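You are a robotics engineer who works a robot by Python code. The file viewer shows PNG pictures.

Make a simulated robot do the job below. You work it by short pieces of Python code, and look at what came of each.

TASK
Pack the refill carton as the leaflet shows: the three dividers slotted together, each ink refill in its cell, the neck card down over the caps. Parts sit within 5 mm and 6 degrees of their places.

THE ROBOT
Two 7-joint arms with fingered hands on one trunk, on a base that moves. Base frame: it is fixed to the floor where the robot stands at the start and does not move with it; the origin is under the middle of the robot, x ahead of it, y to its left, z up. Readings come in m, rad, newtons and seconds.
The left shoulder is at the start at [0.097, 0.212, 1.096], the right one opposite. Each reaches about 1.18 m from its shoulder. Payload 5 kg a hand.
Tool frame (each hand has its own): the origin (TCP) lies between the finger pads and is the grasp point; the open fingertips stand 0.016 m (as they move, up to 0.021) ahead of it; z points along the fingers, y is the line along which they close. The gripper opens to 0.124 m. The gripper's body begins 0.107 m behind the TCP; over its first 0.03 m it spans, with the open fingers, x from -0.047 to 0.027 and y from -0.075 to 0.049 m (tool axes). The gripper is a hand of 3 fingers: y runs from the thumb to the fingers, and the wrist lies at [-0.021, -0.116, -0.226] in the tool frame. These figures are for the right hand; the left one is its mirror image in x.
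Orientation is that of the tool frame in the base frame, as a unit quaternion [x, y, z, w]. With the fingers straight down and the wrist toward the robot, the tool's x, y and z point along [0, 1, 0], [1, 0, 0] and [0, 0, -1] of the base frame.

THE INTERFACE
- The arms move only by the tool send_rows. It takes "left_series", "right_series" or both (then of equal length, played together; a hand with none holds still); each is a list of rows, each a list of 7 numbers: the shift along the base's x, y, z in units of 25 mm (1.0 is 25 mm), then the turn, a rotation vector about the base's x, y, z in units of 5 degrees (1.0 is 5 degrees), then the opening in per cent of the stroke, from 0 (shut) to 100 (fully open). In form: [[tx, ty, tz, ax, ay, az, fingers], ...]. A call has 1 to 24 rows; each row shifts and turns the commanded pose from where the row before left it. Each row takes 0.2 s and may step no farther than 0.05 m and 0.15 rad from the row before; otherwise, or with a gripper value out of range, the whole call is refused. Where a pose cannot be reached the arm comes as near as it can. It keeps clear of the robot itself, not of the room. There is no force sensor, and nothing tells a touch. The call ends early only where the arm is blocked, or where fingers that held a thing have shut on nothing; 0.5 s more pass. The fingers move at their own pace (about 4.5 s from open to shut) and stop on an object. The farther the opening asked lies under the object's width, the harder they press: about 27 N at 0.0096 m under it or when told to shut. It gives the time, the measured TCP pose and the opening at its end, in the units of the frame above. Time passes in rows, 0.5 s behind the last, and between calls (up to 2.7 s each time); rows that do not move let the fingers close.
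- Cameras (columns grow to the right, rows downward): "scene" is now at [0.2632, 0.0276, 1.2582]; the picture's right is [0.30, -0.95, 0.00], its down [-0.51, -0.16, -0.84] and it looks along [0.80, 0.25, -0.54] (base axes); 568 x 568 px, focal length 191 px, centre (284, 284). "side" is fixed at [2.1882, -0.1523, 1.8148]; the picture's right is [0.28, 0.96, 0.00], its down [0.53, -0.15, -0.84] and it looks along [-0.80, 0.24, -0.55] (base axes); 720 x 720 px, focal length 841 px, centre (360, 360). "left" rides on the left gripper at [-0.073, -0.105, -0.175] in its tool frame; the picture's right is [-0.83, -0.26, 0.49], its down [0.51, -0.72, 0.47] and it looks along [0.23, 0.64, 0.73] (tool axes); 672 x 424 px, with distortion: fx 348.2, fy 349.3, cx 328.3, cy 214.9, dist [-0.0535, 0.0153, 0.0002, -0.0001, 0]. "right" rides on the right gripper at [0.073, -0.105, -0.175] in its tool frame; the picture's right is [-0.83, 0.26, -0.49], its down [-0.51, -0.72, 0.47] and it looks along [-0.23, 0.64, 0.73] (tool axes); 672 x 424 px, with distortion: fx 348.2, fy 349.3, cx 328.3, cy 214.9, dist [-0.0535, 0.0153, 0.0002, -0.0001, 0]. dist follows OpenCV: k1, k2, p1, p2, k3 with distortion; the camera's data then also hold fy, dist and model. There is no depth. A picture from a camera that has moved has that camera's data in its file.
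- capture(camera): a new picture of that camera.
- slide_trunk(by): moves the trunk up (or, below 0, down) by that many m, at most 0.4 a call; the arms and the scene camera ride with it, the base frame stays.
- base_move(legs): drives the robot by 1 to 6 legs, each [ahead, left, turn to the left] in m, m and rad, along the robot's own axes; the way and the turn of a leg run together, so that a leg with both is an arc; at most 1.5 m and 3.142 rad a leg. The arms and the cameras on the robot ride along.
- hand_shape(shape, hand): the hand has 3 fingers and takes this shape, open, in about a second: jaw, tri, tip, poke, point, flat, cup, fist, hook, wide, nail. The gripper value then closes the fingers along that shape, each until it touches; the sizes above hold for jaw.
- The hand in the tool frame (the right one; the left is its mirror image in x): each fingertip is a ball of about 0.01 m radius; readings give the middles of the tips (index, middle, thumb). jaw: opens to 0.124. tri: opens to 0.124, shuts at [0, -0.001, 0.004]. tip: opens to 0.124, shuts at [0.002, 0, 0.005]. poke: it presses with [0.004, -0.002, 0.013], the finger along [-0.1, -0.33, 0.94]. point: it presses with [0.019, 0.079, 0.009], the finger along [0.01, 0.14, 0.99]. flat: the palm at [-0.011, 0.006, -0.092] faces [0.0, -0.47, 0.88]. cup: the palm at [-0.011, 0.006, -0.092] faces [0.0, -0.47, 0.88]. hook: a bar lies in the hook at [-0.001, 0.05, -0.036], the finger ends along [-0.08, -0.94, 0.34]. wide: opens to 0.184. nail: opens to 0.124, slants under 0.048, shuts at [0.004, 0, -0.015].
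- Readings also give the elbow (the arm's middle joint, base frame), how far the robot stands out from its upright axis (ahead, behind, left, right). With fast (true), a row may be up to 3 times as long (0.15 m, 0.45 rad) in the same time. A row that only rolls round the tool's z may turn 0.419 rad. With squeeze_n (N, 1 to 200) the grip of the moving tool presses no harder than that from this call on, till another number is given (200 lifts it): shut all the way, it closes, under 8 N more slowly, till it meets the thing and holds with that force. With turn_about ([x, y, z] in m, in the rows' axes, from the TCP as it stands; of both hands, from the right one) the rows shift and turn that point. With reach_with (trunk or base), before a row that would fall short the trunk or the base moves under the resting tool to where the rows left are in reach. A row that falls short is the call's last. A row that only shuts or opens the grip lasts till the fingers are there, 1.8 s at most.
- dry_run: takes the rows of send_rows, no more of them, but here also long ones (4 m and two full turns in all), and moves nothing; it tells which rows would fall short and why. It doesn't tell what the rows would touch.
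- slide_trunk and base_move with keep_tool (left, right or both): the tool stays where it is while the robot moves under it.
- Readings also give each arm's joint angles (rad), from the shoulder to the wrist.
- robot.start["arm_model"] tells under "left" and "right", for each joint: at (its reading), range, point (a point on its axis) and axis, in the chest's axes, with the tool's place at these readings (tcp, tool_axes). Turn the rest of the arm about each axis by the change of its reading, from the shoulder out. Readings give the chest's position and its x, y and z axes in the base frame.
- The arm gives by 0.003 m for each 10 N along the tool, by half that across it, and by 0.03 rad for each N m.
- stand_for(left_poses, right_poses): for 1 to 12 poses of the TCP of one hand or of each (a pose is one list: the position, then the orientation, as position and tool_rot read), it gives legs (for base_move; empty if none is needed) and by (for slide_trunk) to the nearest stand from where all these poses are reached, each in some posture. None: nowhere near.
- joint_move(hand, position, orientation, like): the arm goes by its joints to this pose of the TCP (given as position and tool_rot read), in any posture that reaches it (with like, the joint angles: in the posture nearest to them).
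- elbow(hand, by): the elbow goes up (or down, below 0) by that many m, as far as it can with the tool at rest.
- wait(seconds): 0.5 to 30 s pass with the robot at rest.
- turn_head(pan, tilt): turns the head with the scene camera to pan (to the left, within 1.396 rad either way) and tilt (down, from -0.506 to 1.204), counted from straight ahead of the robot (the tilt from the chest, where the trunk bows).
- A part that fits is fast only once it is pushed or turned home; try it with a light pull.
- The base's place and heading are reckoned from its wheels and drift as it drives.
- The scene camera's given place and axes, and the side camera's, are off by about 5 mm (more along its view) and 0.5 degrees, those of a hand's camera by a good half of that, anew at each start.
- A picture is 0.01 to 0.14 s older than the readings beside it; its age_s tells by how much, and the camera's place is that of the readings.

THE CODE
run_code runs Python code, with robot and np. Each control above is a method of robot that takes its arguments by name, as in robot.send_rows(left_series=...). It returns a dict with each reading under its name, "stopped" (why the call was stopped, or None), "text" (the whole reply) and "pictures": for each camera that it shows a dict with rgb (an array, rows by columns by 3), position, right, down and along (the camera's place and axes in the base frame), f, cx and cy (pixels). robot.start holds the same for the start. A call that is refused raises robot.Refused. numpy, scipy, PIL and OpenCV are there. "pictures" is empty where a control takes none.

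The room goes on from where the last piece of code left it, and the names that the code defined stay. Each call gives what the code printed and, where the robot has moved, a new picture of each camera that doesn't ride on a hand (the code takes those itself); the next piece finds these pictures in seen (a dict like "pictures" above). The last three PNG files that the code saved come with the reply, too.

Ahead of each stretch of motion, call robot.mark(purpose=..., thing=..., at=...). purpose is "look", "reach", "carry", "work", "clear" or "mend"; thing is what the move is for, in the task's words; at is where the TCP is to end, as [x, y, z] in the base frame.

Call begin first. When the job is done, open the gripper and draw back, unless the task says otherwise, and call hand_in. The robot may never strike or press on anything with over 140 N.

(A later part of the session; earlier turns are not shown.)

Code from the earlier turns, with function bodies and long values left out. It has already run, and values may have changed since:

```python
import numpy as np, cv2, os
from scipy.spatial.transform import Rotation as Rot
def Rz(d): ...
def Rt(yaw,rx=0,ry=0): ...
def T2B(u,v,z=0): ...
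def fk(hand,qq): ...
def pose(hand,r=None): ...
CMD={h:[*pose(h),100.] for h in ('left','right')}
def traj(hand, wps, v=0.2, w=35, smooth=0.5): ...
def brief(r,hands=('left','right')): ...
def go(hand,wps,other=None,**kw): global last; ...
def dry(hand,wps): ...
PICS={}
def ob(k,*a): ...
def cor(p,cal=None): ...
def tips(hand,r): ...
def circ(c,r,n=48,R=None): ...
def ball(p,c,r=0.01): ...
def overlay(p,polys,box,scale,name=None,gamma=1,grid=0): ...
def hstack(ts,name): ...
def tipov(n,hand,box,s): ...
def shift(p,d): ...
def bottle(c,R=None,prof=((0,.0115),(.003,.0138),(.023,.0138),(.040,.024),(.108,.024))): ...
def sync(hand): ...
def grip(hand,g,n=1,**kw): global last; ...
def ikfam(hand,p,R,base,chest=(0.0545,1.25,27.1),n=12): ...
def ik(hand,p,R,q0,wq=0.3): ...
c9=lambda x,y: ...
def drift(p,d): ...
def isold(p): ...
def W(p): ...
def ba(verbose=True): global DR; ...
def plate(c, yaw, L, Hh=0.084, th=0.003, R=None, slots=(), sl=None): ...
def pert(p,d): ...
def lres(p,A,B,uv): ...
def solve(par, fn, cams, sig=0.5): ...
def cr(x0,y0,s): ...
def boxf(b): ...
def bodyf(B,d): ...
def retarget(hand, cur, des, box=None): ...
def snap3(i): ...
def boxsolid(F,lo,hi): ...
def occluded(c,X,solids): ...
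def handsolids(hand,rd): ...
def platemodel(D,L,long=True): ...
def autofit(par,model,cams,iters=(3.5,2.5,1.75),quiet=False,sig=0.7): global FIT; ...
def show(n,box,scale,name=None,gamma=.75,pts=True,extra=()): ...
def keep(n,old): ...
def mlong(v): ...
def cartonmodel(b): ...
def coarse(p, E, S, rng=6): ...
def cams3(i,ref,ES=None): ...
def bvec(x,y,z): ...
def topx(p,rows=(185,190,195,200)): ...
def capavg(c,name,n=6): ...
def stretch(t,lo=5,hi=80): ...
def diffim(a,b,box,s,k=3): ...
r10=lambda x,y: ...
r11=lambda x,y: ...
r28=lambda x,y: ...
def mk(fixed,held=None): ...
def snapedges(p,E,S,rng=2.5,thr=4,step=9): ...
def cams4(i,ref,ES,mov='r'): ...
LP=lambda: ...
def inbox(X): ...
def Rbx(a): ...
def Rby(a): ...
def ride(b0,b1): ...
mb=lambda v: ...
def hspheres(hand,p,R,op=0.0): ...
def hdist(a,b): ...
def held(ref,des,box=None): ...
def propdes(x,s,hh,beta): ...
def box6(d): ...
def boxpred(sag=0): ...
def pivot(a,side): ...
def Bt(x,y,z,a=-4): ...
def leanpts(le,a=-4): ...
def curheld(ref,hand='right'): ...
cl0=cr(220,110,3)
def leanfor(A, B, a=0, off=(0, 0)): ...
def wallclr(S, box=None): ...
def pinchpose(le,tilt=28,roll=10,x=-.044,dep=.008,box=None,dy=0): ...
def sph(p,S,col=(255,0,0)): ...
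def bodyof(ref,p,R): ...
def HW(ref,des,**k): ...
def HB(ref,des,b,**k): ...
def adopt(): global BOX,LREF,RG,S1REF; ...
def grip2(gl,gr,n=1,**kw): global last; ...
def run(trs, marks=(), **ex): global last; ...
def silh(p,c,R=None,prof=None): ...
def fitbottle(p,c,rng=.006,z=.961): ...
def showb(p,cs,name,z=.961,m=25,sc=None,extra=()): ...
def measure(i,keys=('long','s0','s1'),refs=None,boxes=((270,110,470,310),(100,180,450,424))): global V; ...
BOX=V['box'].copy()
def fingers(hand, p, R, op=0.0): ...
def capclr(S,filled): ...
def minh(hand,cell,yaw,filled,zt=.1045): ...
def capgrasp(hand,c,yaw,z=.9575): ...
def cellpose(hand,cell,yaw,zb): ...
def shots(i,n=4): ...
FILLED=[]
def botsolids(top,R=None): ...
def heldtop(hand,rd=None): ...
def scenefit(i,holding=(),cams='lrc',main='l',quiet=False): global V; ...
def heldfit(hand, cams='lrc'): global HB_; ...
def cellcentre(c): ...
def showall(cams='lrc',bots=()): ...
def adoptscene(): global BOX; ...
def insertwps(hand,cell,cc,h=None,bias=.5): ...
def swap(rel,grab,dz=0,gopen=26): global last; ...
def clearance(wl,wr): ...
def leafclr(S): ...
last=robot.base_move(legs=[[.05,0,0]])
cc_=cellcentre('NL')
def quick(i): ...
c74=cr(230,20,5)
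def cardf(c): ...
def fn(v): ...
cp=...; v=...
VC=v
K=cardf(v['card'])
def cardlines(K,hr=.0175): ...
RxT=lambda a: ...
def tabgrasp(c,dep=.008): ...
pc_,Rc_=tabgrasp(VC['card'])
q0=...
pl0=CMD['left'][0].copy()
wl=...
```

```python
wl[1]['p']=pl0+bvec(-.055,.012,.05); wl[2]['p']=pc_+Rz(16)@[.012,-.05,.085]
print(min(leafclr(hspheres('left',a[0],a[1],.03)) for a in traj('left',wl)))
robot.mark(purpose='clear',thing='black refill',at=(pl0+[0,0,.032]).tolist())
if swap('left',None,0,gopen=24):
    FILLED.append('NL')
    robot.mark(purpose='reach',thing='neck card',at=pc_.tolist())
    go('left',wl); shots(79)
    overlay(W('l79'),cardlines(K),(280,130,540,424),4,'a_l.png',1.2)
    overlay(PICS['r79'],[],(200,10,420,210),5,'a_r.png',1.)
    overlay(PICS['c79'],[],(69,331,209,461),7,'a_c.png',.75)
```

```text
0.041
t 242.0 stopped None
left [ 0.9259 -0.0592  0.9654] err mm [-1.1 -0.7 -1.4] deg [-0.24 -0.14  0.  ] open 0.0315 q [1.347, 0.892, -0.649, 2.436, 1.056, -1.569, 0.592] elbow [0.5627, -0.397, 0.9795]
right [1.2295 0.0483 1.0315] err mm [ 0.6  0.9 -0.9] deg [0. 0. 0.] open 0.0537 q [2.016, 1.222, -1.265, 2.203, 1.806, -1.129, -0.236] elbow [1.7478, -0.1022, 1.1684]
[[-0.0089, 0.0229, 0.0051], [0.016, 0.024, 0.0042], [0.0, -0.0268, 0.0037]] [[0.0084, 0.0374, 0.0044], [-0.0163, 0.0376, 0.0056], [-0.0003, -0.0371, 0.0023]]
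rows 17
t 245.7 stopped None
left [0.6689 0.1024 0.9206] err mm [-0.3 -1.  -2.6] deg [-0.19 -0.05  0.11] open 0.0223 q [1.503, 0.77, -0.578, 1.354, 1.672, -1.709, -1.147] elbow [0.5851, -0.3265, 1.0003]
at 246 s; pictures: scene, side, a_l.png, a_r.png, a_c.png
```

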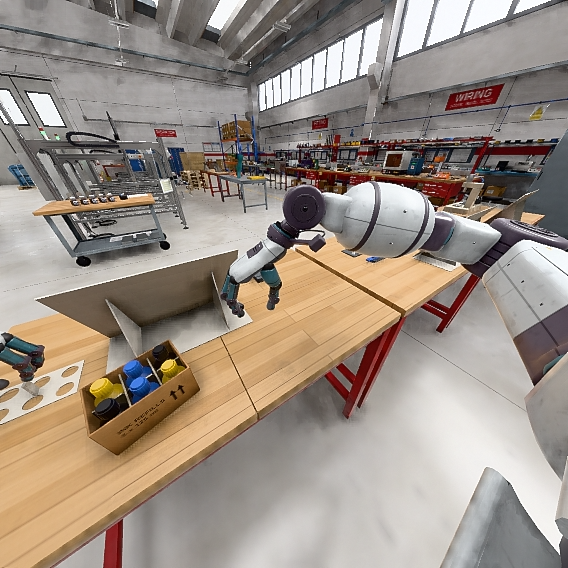

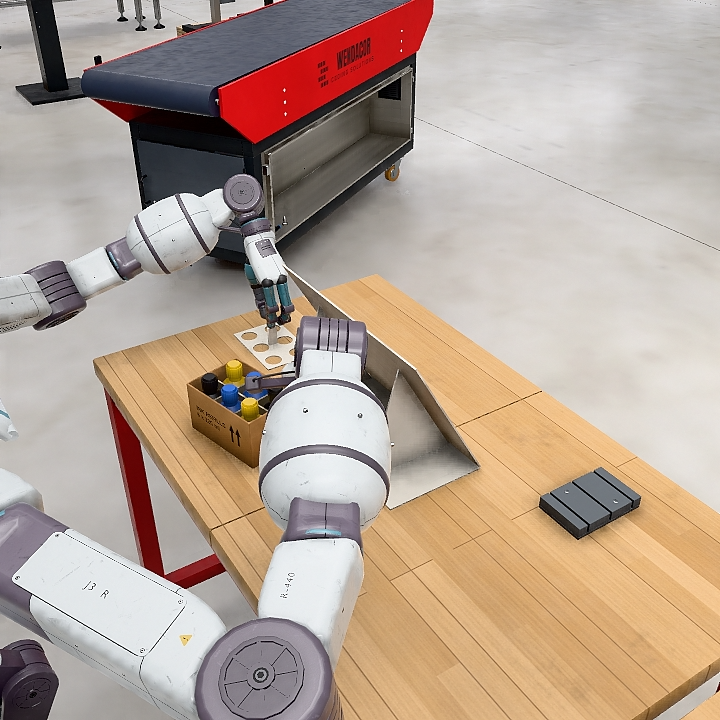

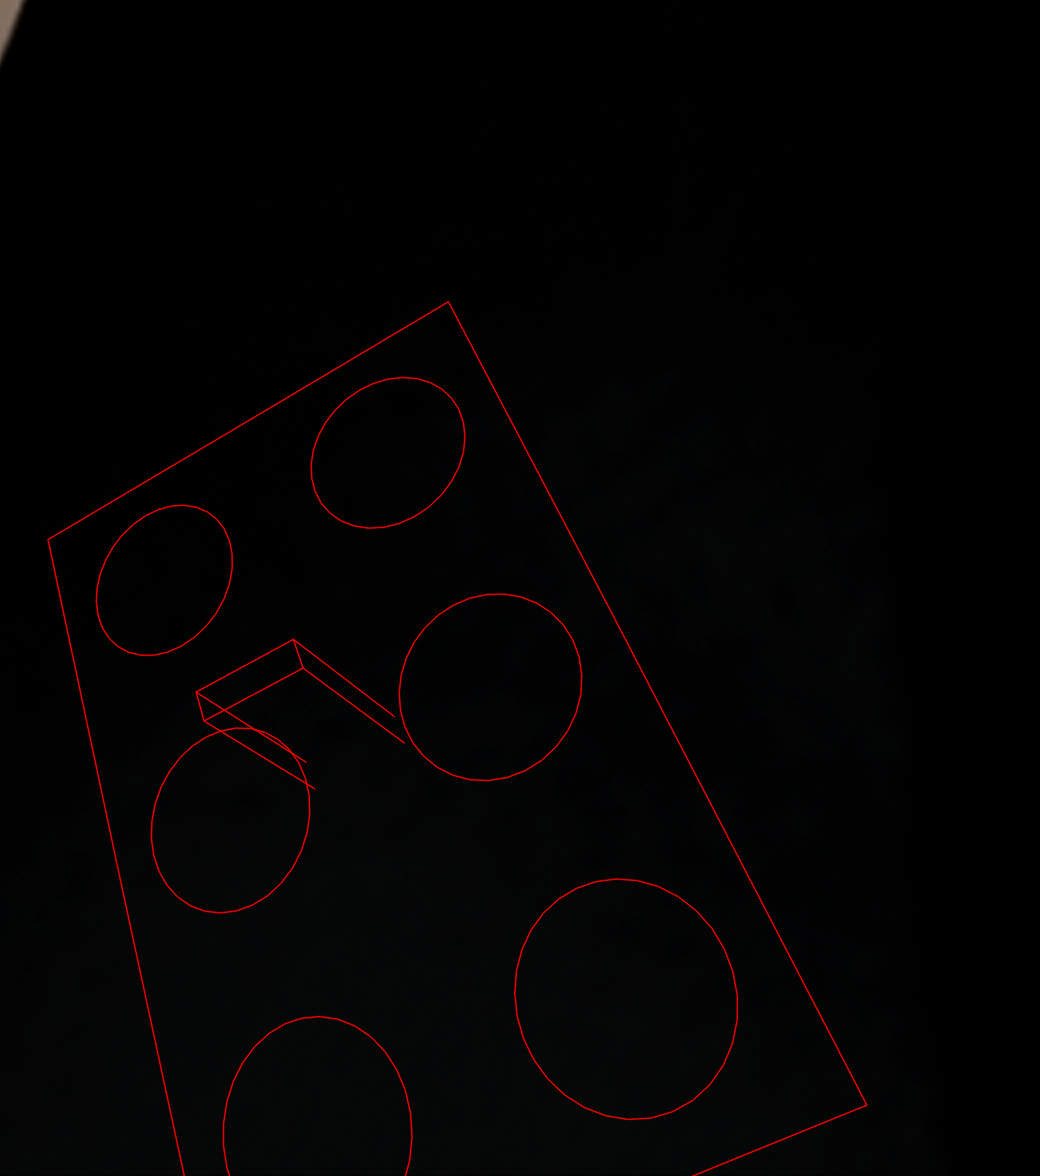

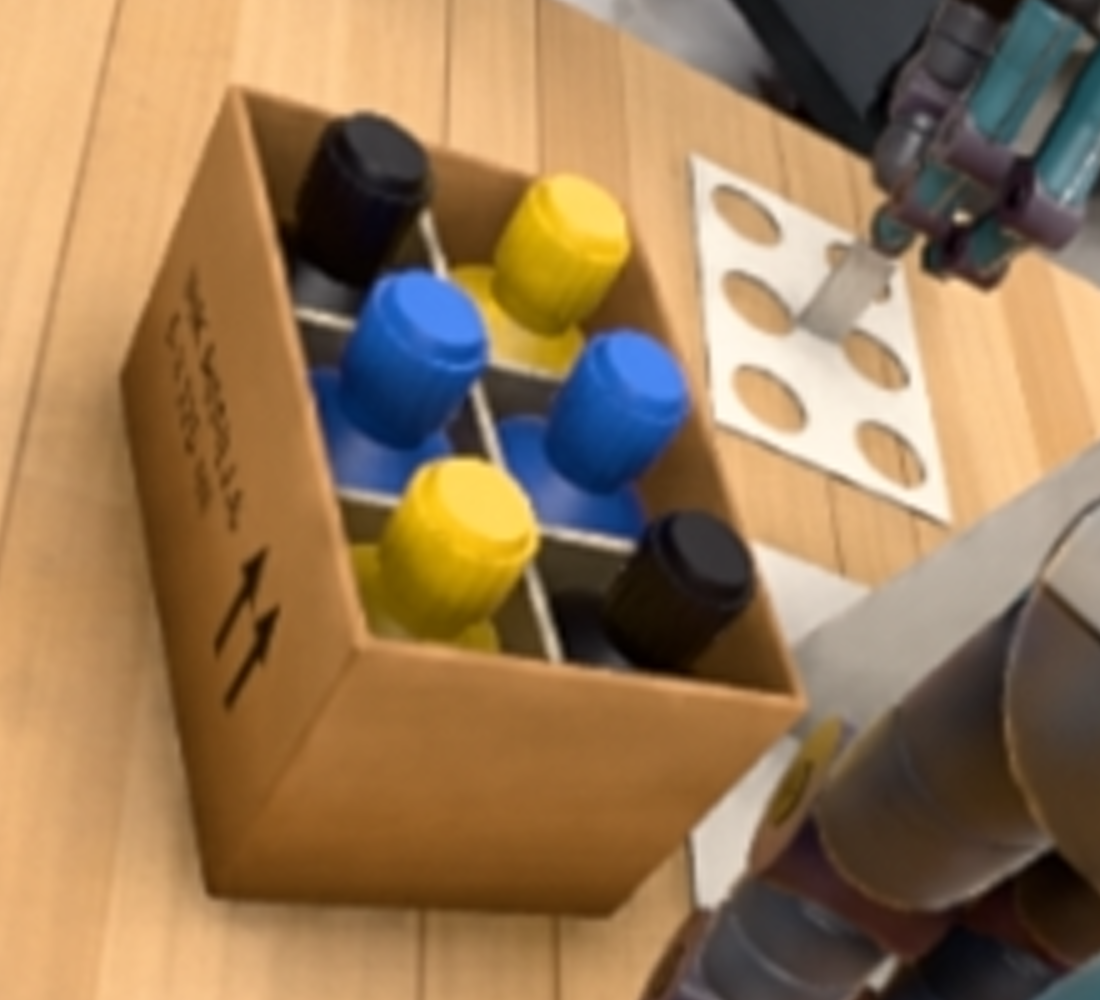

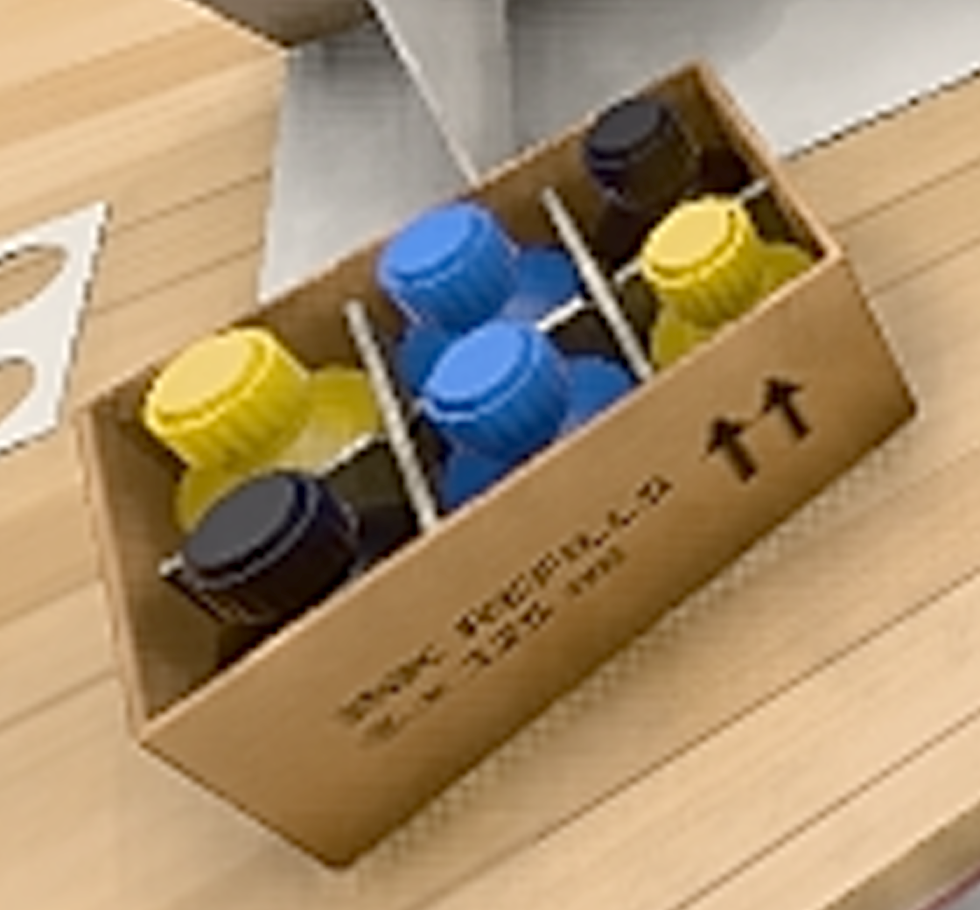

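```python
overlay(PICS['l79'],[],(0,0,672,424),1.6,'a_l.png',.5)
overlay(PICS['s79'],[],(110,160,310,360),5,'a_s.png',.9)
def camclr(hand,qq):
    pp,RR,pts=fk(hand,np.array(qq)); c=pp+RR@[-.073,-.105,-.175]; a,b=pts[4],pts[5]; d=(pts[3]-b); d/=np.linalg.norm(d); t=(c-b)@d; return round(t,3),round(np.linalg.norm(c-b-t*d),3)
for i in(59,61,64,74,77,79): print(i,camclr('left',PICS['l%d'%i]['read']['left_joint angles']))
for j3 in(-.6,-.9,-1.15,-1.4):
    q0=list(last['left_joint angles']); q0[2]=j3
    for P in((pc_,Rc_),(pc_+[0,0,.14],Rc_),tabgrasp(np.r_[BOX[:3]+[0,0,.025],BOX[3]])):
        r=ik('left',*P,q0); print(j3,r[0],r[2],camclr('left',r[0]))
```

```text
59 (np.float64(0.061), np.float64(0.088))
61 (np.float64(0.085), np.float64(0.066))
64 (np.float64(0.001), np.float64(0.107))
74 (np.float64(-0.028), np.float64(0.104))
77 (np.float64(-0.026), np.float64(0.104))
79 (np.float64(0.102), np.float64(0.034))
-0.6 [ 1.48  0.77 -0.6   1.35  1.67 -1.67 -1.18] [-0.04 -0.05  0.99] (np.float64(0.101), np.float64(0.037))
-0.6 [ 1.67  0.77 -0.6   1.35  1.74 -1.8  -1.04] [-0.04 -0.02  1.05] (np.float64(0.103), np.float64(0.031))
-0.6 [ 1.45  0.72 -0.6   2.14  1.51 -1.54 -0.18] [-0.01 -0.04  0.97] (np.float64(0.044), np.float64(0.098))
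-0.9 [ 1.62  0.88 -0.9   1.35  1.85 -1.52 -1.21] [-0.07 -0.06  1.04] (np.float64(0.095), np.float64(0.05))
-0.9 [ 1.82  0.88 -0.9   1.35  1.92 -1.65 -1.08] [-0.07 -0.04  1.1 ] (np.float64(0.099), np.float64(0.041))
-0.9 [ 1.67  0.88 -0.9   2.14  1.62 -1.3  -0.18] [-0.07 -0.05  1.06] (np.float64(0.032), np.float64(0.103))
-1.15 [ 1.76  0.93 -1.15  1.35  1.99 -1.41 -1.24] [-0.08 -0.06  1.09] (np.float64(0.09), np.float64(0.059))
-1.15 [ 1.96  0.93 -1.15  1.35  2.05 -1.55 -1.13] [-0.08 -0.05  1.14] (np.float64(0.097), np.float64(0.047))
-1.15 [ 1.87  0.96 -1.15  2.14  1.7  -1.15 -0.19] [-0.09 -0.06  1.12] (np.float64(0.024), np.float64(0.105))
-1.4 [ 1.92  0.96 -1.4   1.35  2.12 -1.32 -1.29] [-0.09 -0.06  1.13] (np.float64(0.085), np.float64(0.066))
-1.4 [ 2.11  0.96 -1.4   1.35  2.17 -1.46 -1.18] [-0.09 -0.05  1.18] (np.float64(0.093), np.float64(0.054))
-1.4 [ 2.08  0.99 -1.4   2.14  1.77 -1.02 -0.22] [-0.1  -0.06  1.18] (np.float64(0.019), np.float64(0.106))
at 246 s; pictures: a_l.png, a_s.png
```

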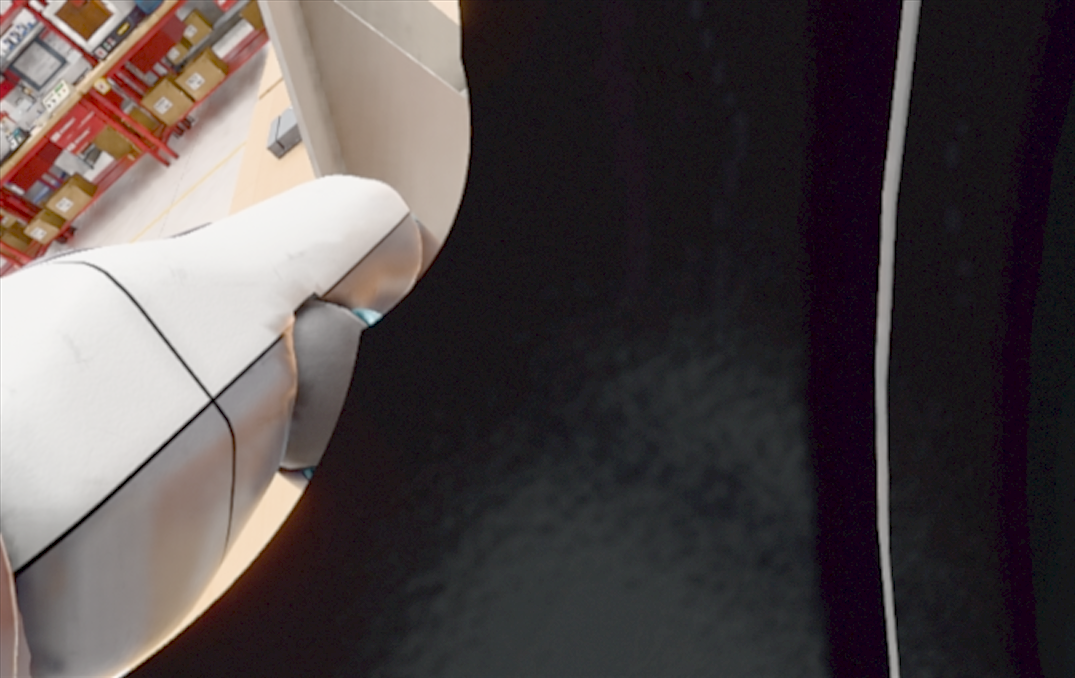

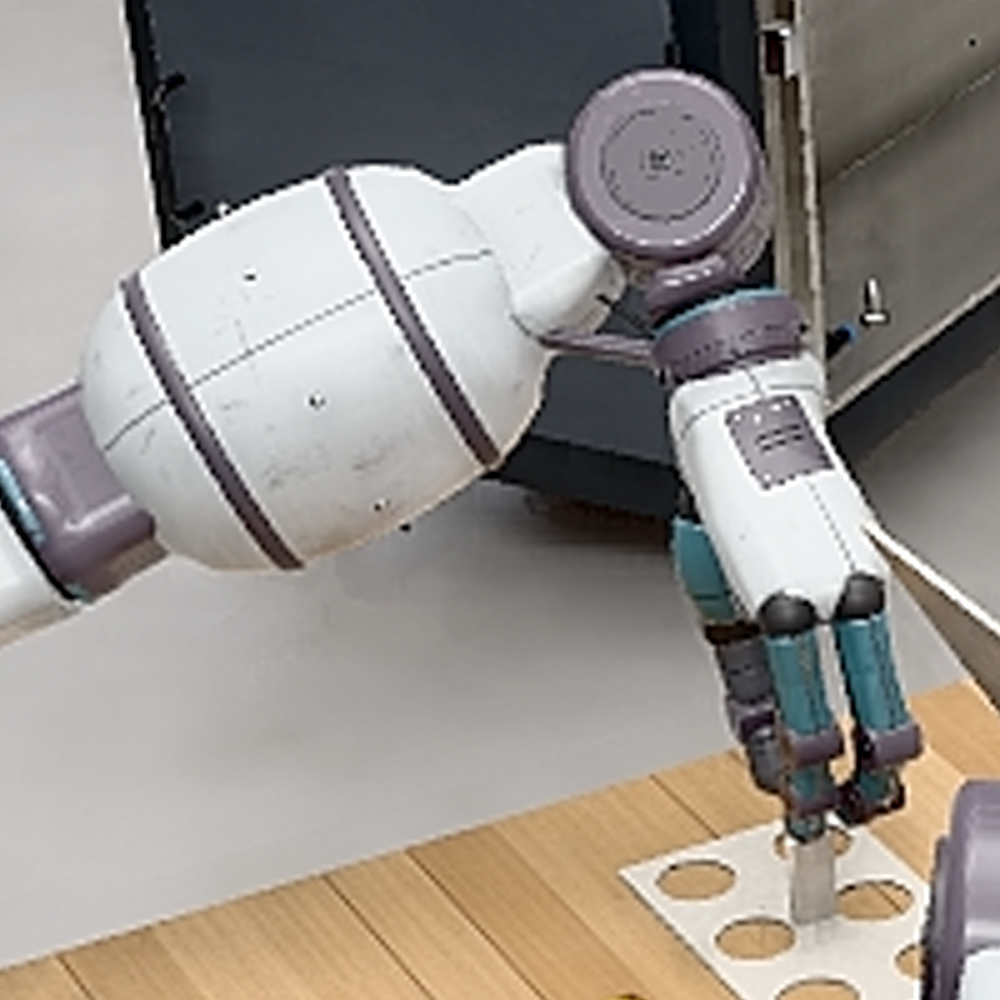

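```python
last=robot.elbow(hand='left',by=.16); brief(last,['left']); print(camclr('left',last['left_joint angles']))
CMD['left'][:2]=pose('left')
shots(80); overlay(W('l80'),cardlines(K),(280,130,540,424),4,'a_l.png',1.2)
```

```text
t 247.9 stopped None
left [0.6692 0.1023 0.921 ] err mm [-0.  -1.1 -2.2] deg [-0.12  0.05  0.11] open 0.0223 q [2.065, 0.972, -1.569, 1.356, 2.213, -1.295, -1.306] elbow [0.5315, -0.3533, 1.1628]
(np.float64(0.084), np.float64(0.067))
at 248 s; pictures: scene, side, a_l.png
```

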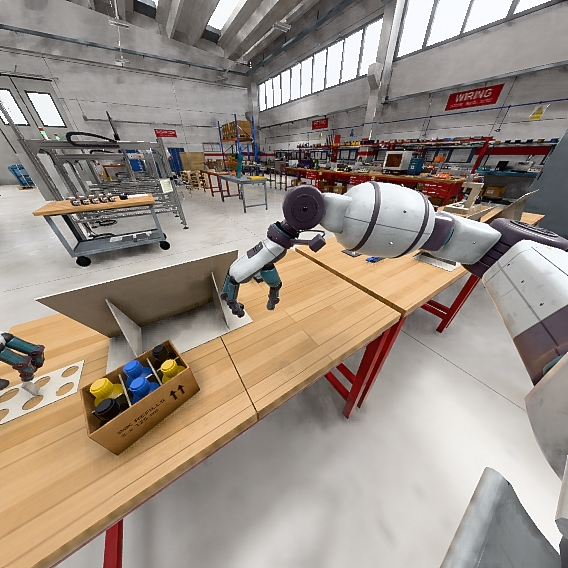

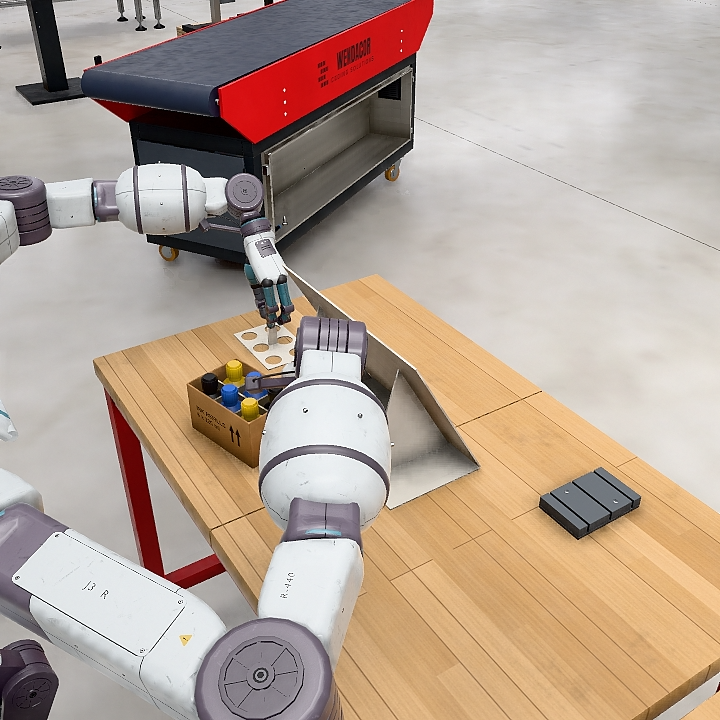

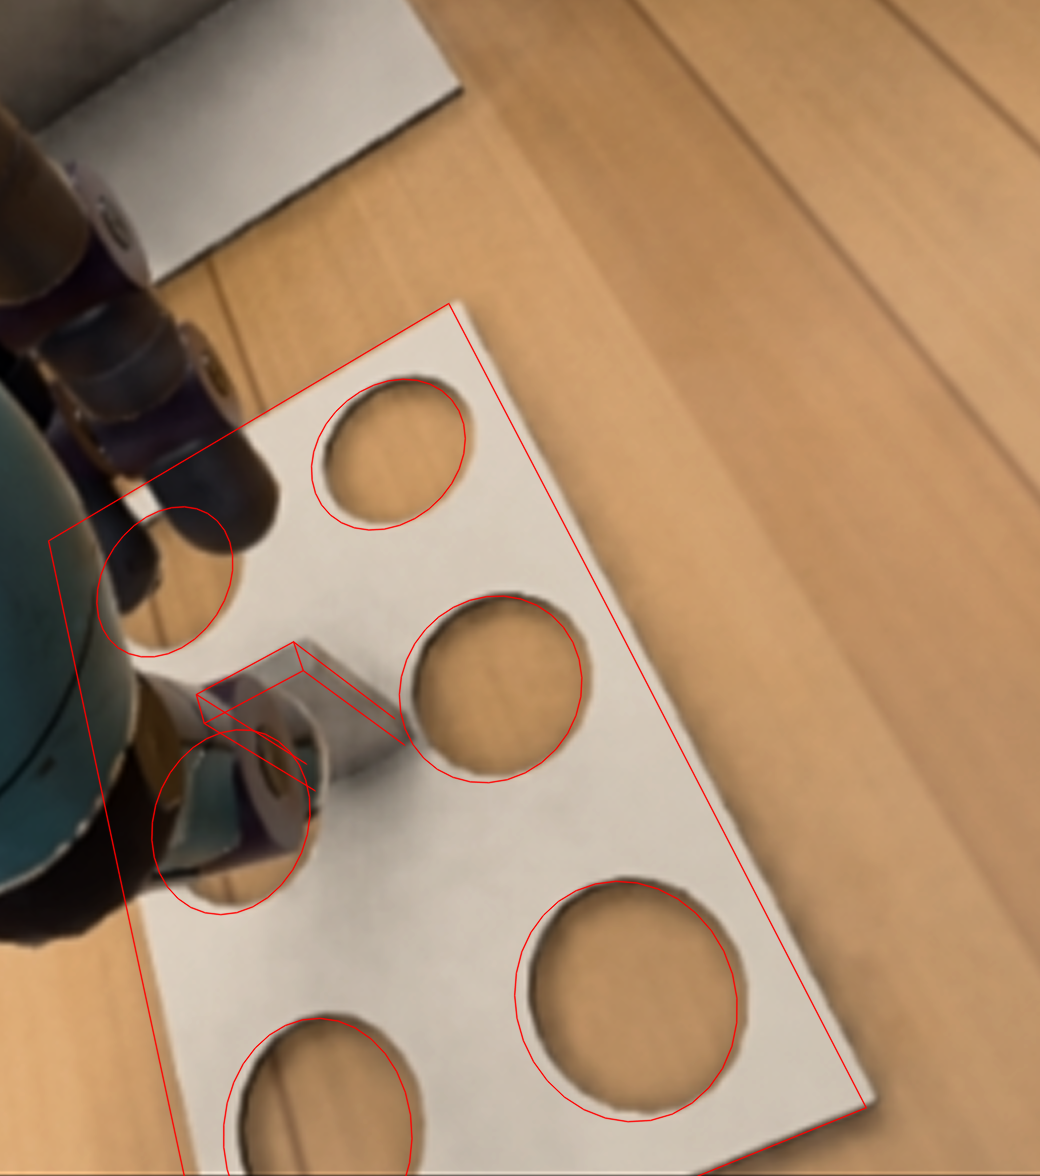

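```python
c80=cr(280,130,4)
def fn(v):
    K=cardf(v['card']); a,b=VC['dim']/2; t,w,h=VC['tab']/[2,2,1]; px,py=VC['pitch']
    return [('l',K(a,-b,0),c80(459,298)),('l',K(-a,-b,0),c80(876,1098)),('l',K(px,-py,0),c80(397,450)),('l',K(0,-py,0),c80(501,685)),('l',K(-px,-py,0),c80(637,994)),('l',(K(-a,b,0),K(a,b,0)),c80(198,1170)),('l',K(t,-w,h),c80(305,638)),('l',(K(-a,b,0),K(-a,-b,0)),c80(700,1170))]
v,cp=solve(dict(card=(VC['card'],np.r_[.004,.004,.001,1])),fn,dict(l=(W('l80'),.0002,.05)))
CARD=v['card']; pc_,Rc_=tabgrasp(CARD); print(pc_-CMD['left'][0])
go('left',[dict(p=pc_+[0,0,.017],R=Rc_,g=12,t=.35),dict(p=pc_+[0,0,.0005],v=.035)],smooth=.3)
K=cardf(CARD); print('tips in card frame mm',((tips('left',last)-CARD[:3])@Rz(CARD[3])*1000).round(1))
shots(81); overlay(W('l81'),cardlines(K),(280,130,540,424),4,'a_l.png',1.)
```

```text
rms 0.54 []
card [ 0.6688  0.1046  0.8539 15.7813] +- [0.0004 0.0004 0.0006 0.1661]
@l [-0.  0.  0.] [0.01 0.   0.  ]
[ 0.0011 -0.0006 -0.0294]
rows 6
t 249.6 stopped None
left [0.669  0.1038 0.8925] err mm [-1.3  2.1  0.4] deg [-0.12  0.05  0.16] open 0.0139 q [2.019, 0.967, -1.56, 1.351, 2.201, -1.271, -1.328] elbow [0.5335, -0.3525, 1.1507]
tips in card frame mm [[ 17.2  -9.6  34.5]
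 [ 17.3  14.1  34.6]
 [-18.   -1.1  34.5]]
at 250 s; pictures: scene, side, a_l.png
```

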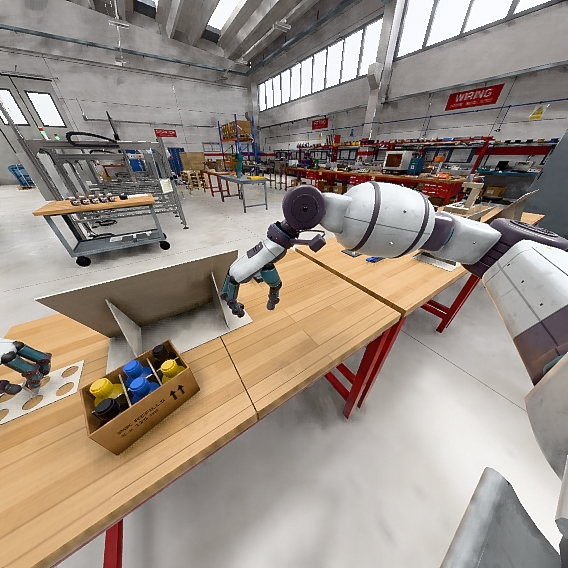

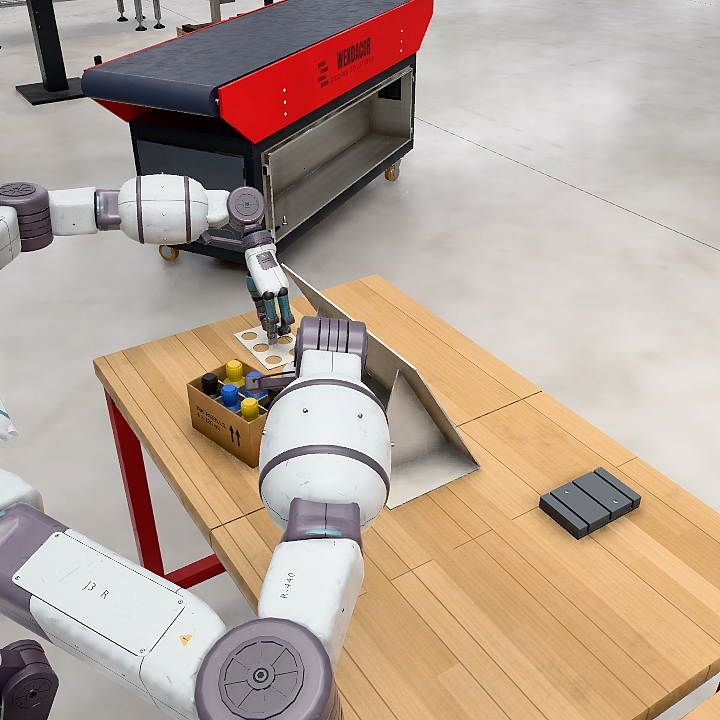

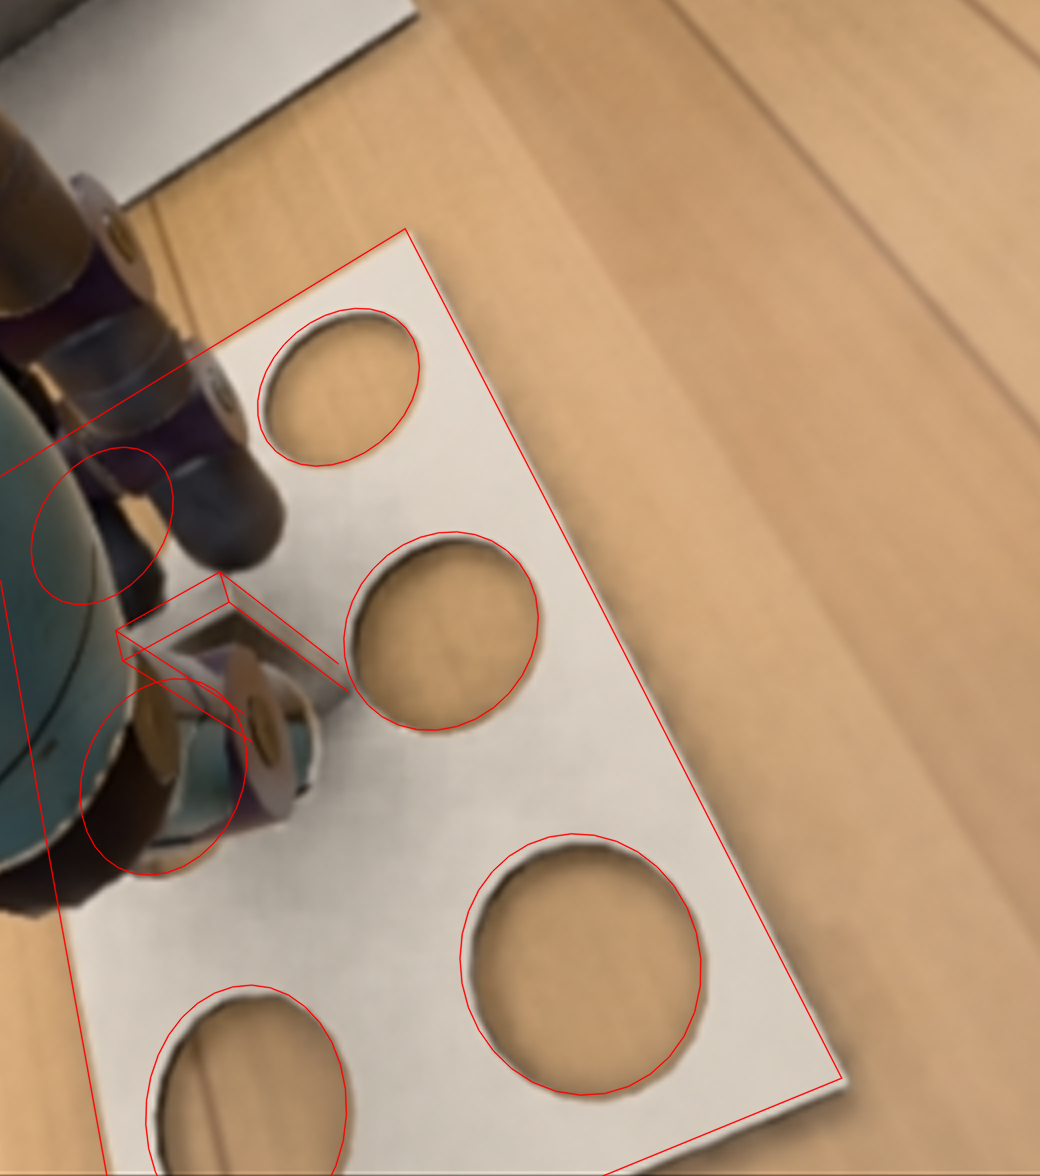

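```python
d=Rz(CARD[3])@[0,-.002,-.0003]; CMD['left'][0]=CMD['left'][0]+d; CMD['left'][2]=0
last=robot.send_rows(left_series=[[*(d/.025),0,0,0,12],[0,0,0,0,0,0,0]],squeeze_n=12); brief(last,['left'])
print('tips in card frame mm',((tips('left',last)-CARD[:3])@Rz(CARD[3])*1000).round(1))
shots(82); overlay(W('l82'),cardlines(K),(280,130,540,424),4,'a_l.png',1.)
overlay(W('r82'),cardlines(K),(325,25,415,125),9,'a_r.png',1.)
```

```text
t 251.1 stopped None
left [0.6693 0.1008 0.8916] err mm [-1.5  1.  -0.2] deg [-0.12  0.05  0.16] open 0.0018 q [2.018, 0.972, -1.56, 1.358, 2.201, -1.267, -1.326] elbow [0.5336, -0.3551, 1.1507]
tips in card frame mm [[ 10.1 -13.3  33. ]
 [ 10.6  12.3  34.3]
 [-10.2  -4.3  34.1]]
at 251 s; pictures: scene, side, a_l.png, a_r.png
```

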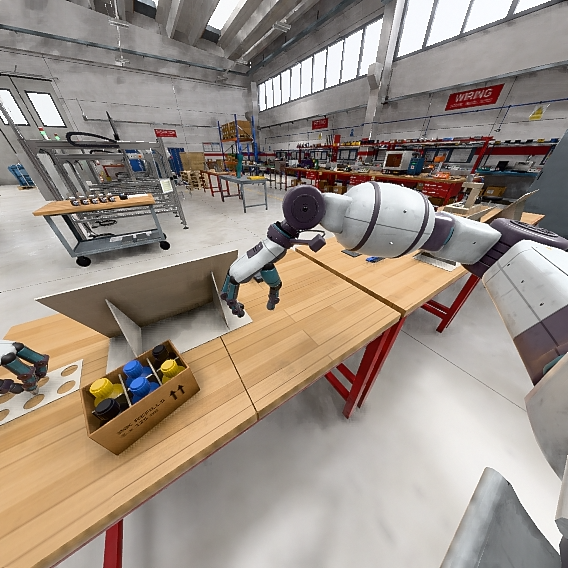

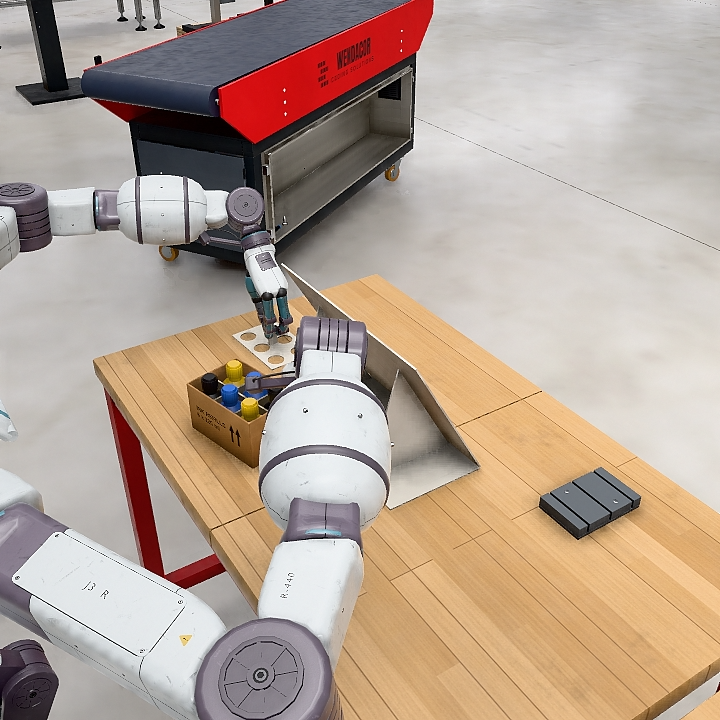

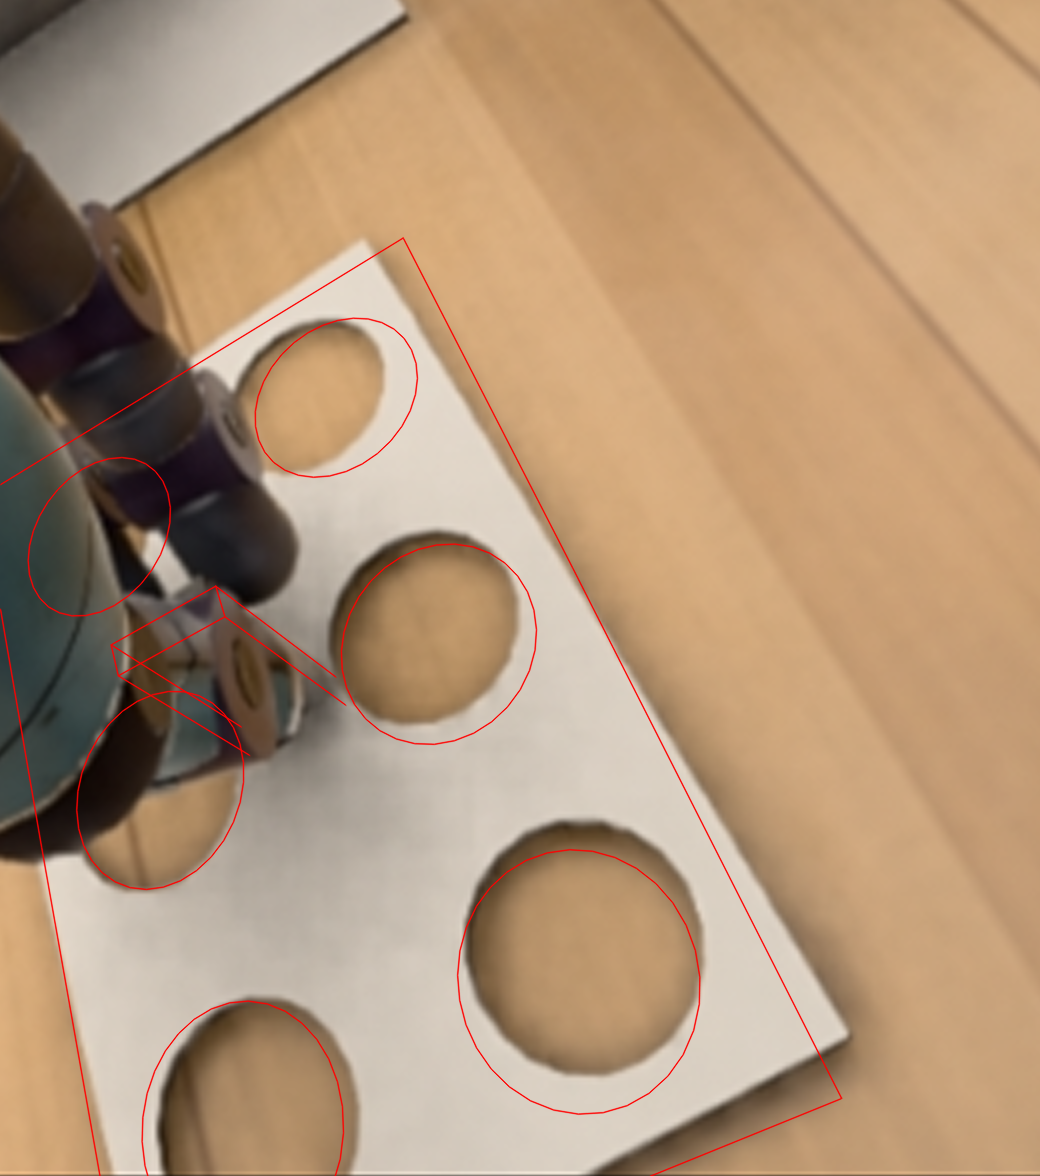

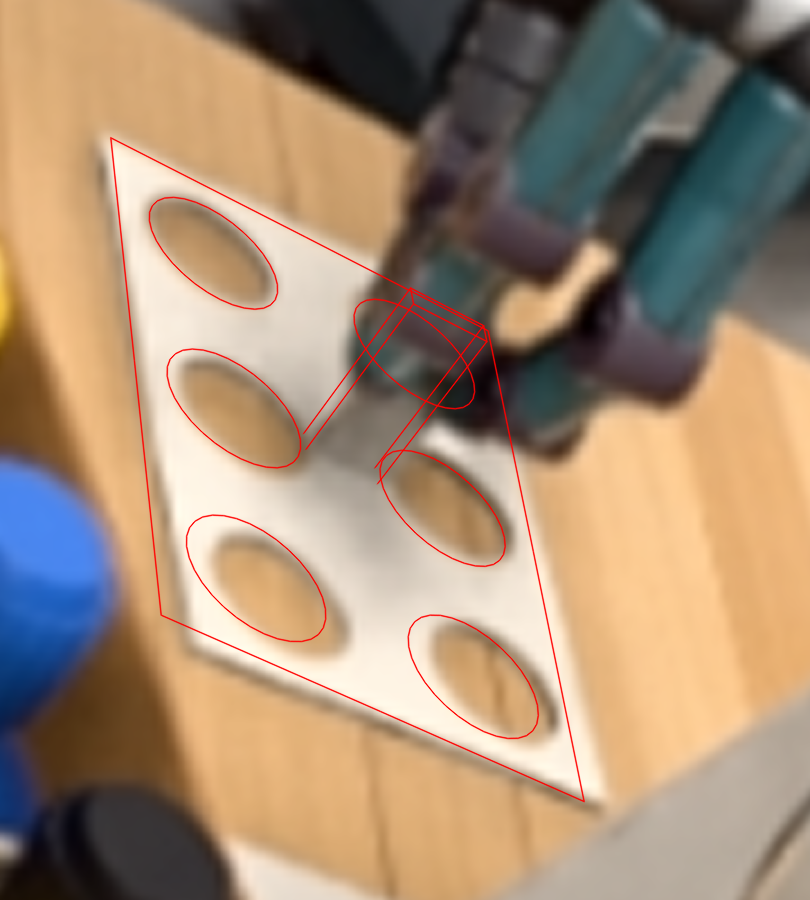

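```python
def card6(c):
    R=Rot.from_euler('xyz',c[3:],degrees=True).as_matrix(); return lambda x,y,z: c[:3]+R@np.array([x,y,z])
def fn(v):
    K=card6(v['card']); a,b=VC['dim']/2; px,py=VC['pitch']
    return [('l',K(a,-b,0),c80(364,237)),('l',K(-a,-b,0),c80(851,1034)),('l',K(px,-py,0),c80(306,396)),('l',K(0,-py,0),c80(423,627)),('l',K(-px,-py,0),c80(584,948)),('l',(K(-a,b,0),K(a,b,0)),c80(113,1170)),('l',(K(-a,b,0),K(-a,-b,0)),c80(593,1170)),('l',(K(-a,b,0),K(a,b,0)),c80(40,870))]
v,cp=solve(dict(card=(np.r_[CARD[:3],0,0,CARD[3]+4],np.r_[.002,.002,.001,1,1,3])),fn,dict(l=(W('l82'),.0005,.05)))
KREF=(*pose('left'),v['card'].copy(),np.zeros(4))
pl0=CMD['left'][0].copy(); hv=HW(KREF,[0,0,.031,0,0,0],t=.35)
wl=[dict(p=pl0+[0,0,.02],v=.05),dict(p=T2B(.175,.25,1.0),R=Rt(21)@RxT(-2.6),v=.16),dict(p=T2B(.25,.175,hv['p'][2]+.022),R=hv['R'],v=.16),dict(p=hv['p']+[0,0,.018],v=.15),hv]
for p,R,g in traj('left',wl):
    Kk=bodyf(boxf(BOX),bodyof(KREF,p,R)); S=np.array([np.r_[Kk(x,y,0),0] for x in np.linspace(-.083,.083,5) for y in(-.055,0,.055)]); X=(S[:,:3]-BOX[:3])@Rz(BOX[3])
    print(leafclr(S),leafclr(hspheres('left',p,R)),np.linalg.norm(X-np.clip(X,[-.087,-.059,-.1],[.087,.059,.015]),axis=1).min().round(3),end=' | ')
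robot.mark(purpose='carry',thing='neck card',at=held(KREF,[0,0,-.0125,0,0,0])[0].tolist())
go('left',wl); shots(83,6)
overlay(PICS['l83'],[],(270,120,560,424),4,'a_l.png',.9)
overlay(PICS['r83'],[],(200,0,420,210),5,'a_r.png',1.)
overlay(PICS['c83'],[],(49,311,209,461),7,'a_c.png',.9)
```

```text
rms 0.58 [(4, 'l', [-0.6, -1.6])]
card [ 0.6702  0.1061  0.8539  0.497  -0.3448 19.9065] +- [0.0006 0.0006 0.0006 0.6044 0.5164 0.1806]
@l [-0.1 -0.1  0. ] [-0.  0.  0.]
0.054 0.09 0.116 | 0.054 0.09 0.116 | 0.054 0.09 0.113 | 0.054 0.089 0.103 | 0.055 0.088 0.087 | 0.053 0.087 0.071 | 0.053 0.084 0.055 | 0.047 0.08 0.036 | 0.031 0.075 0.023 | 0.025 0.077 0.024 | 0.037 0.082 0.033 | 0.047 0.088 0.037 | 0.051 0.09 0.037 | 0.055 0.094 0.036 | 0.059 0.097 0.035 | 0.062 0.1 0.034 | 0.065 0.102 0.03 | 0.066 0.102 0.024 | 0.066 0.102 0.018 | 0.066 0.102 0.016 | rows 20
t 255.4 stopped None
left [ 0.9586 -0.011   1.0219] err mm [-0.1  0.   1. ] deg [ 0.21 -0.01 -0.21] open 0.0019 q [2.255, 0.99, -1.588, 2.114, 1.915, -0.965, -0.351] elbow [0.5338, -0.361, 1.2157]
at 255 s; pictures: scene, side, a_l.png, a_r.png, a_c.png
```

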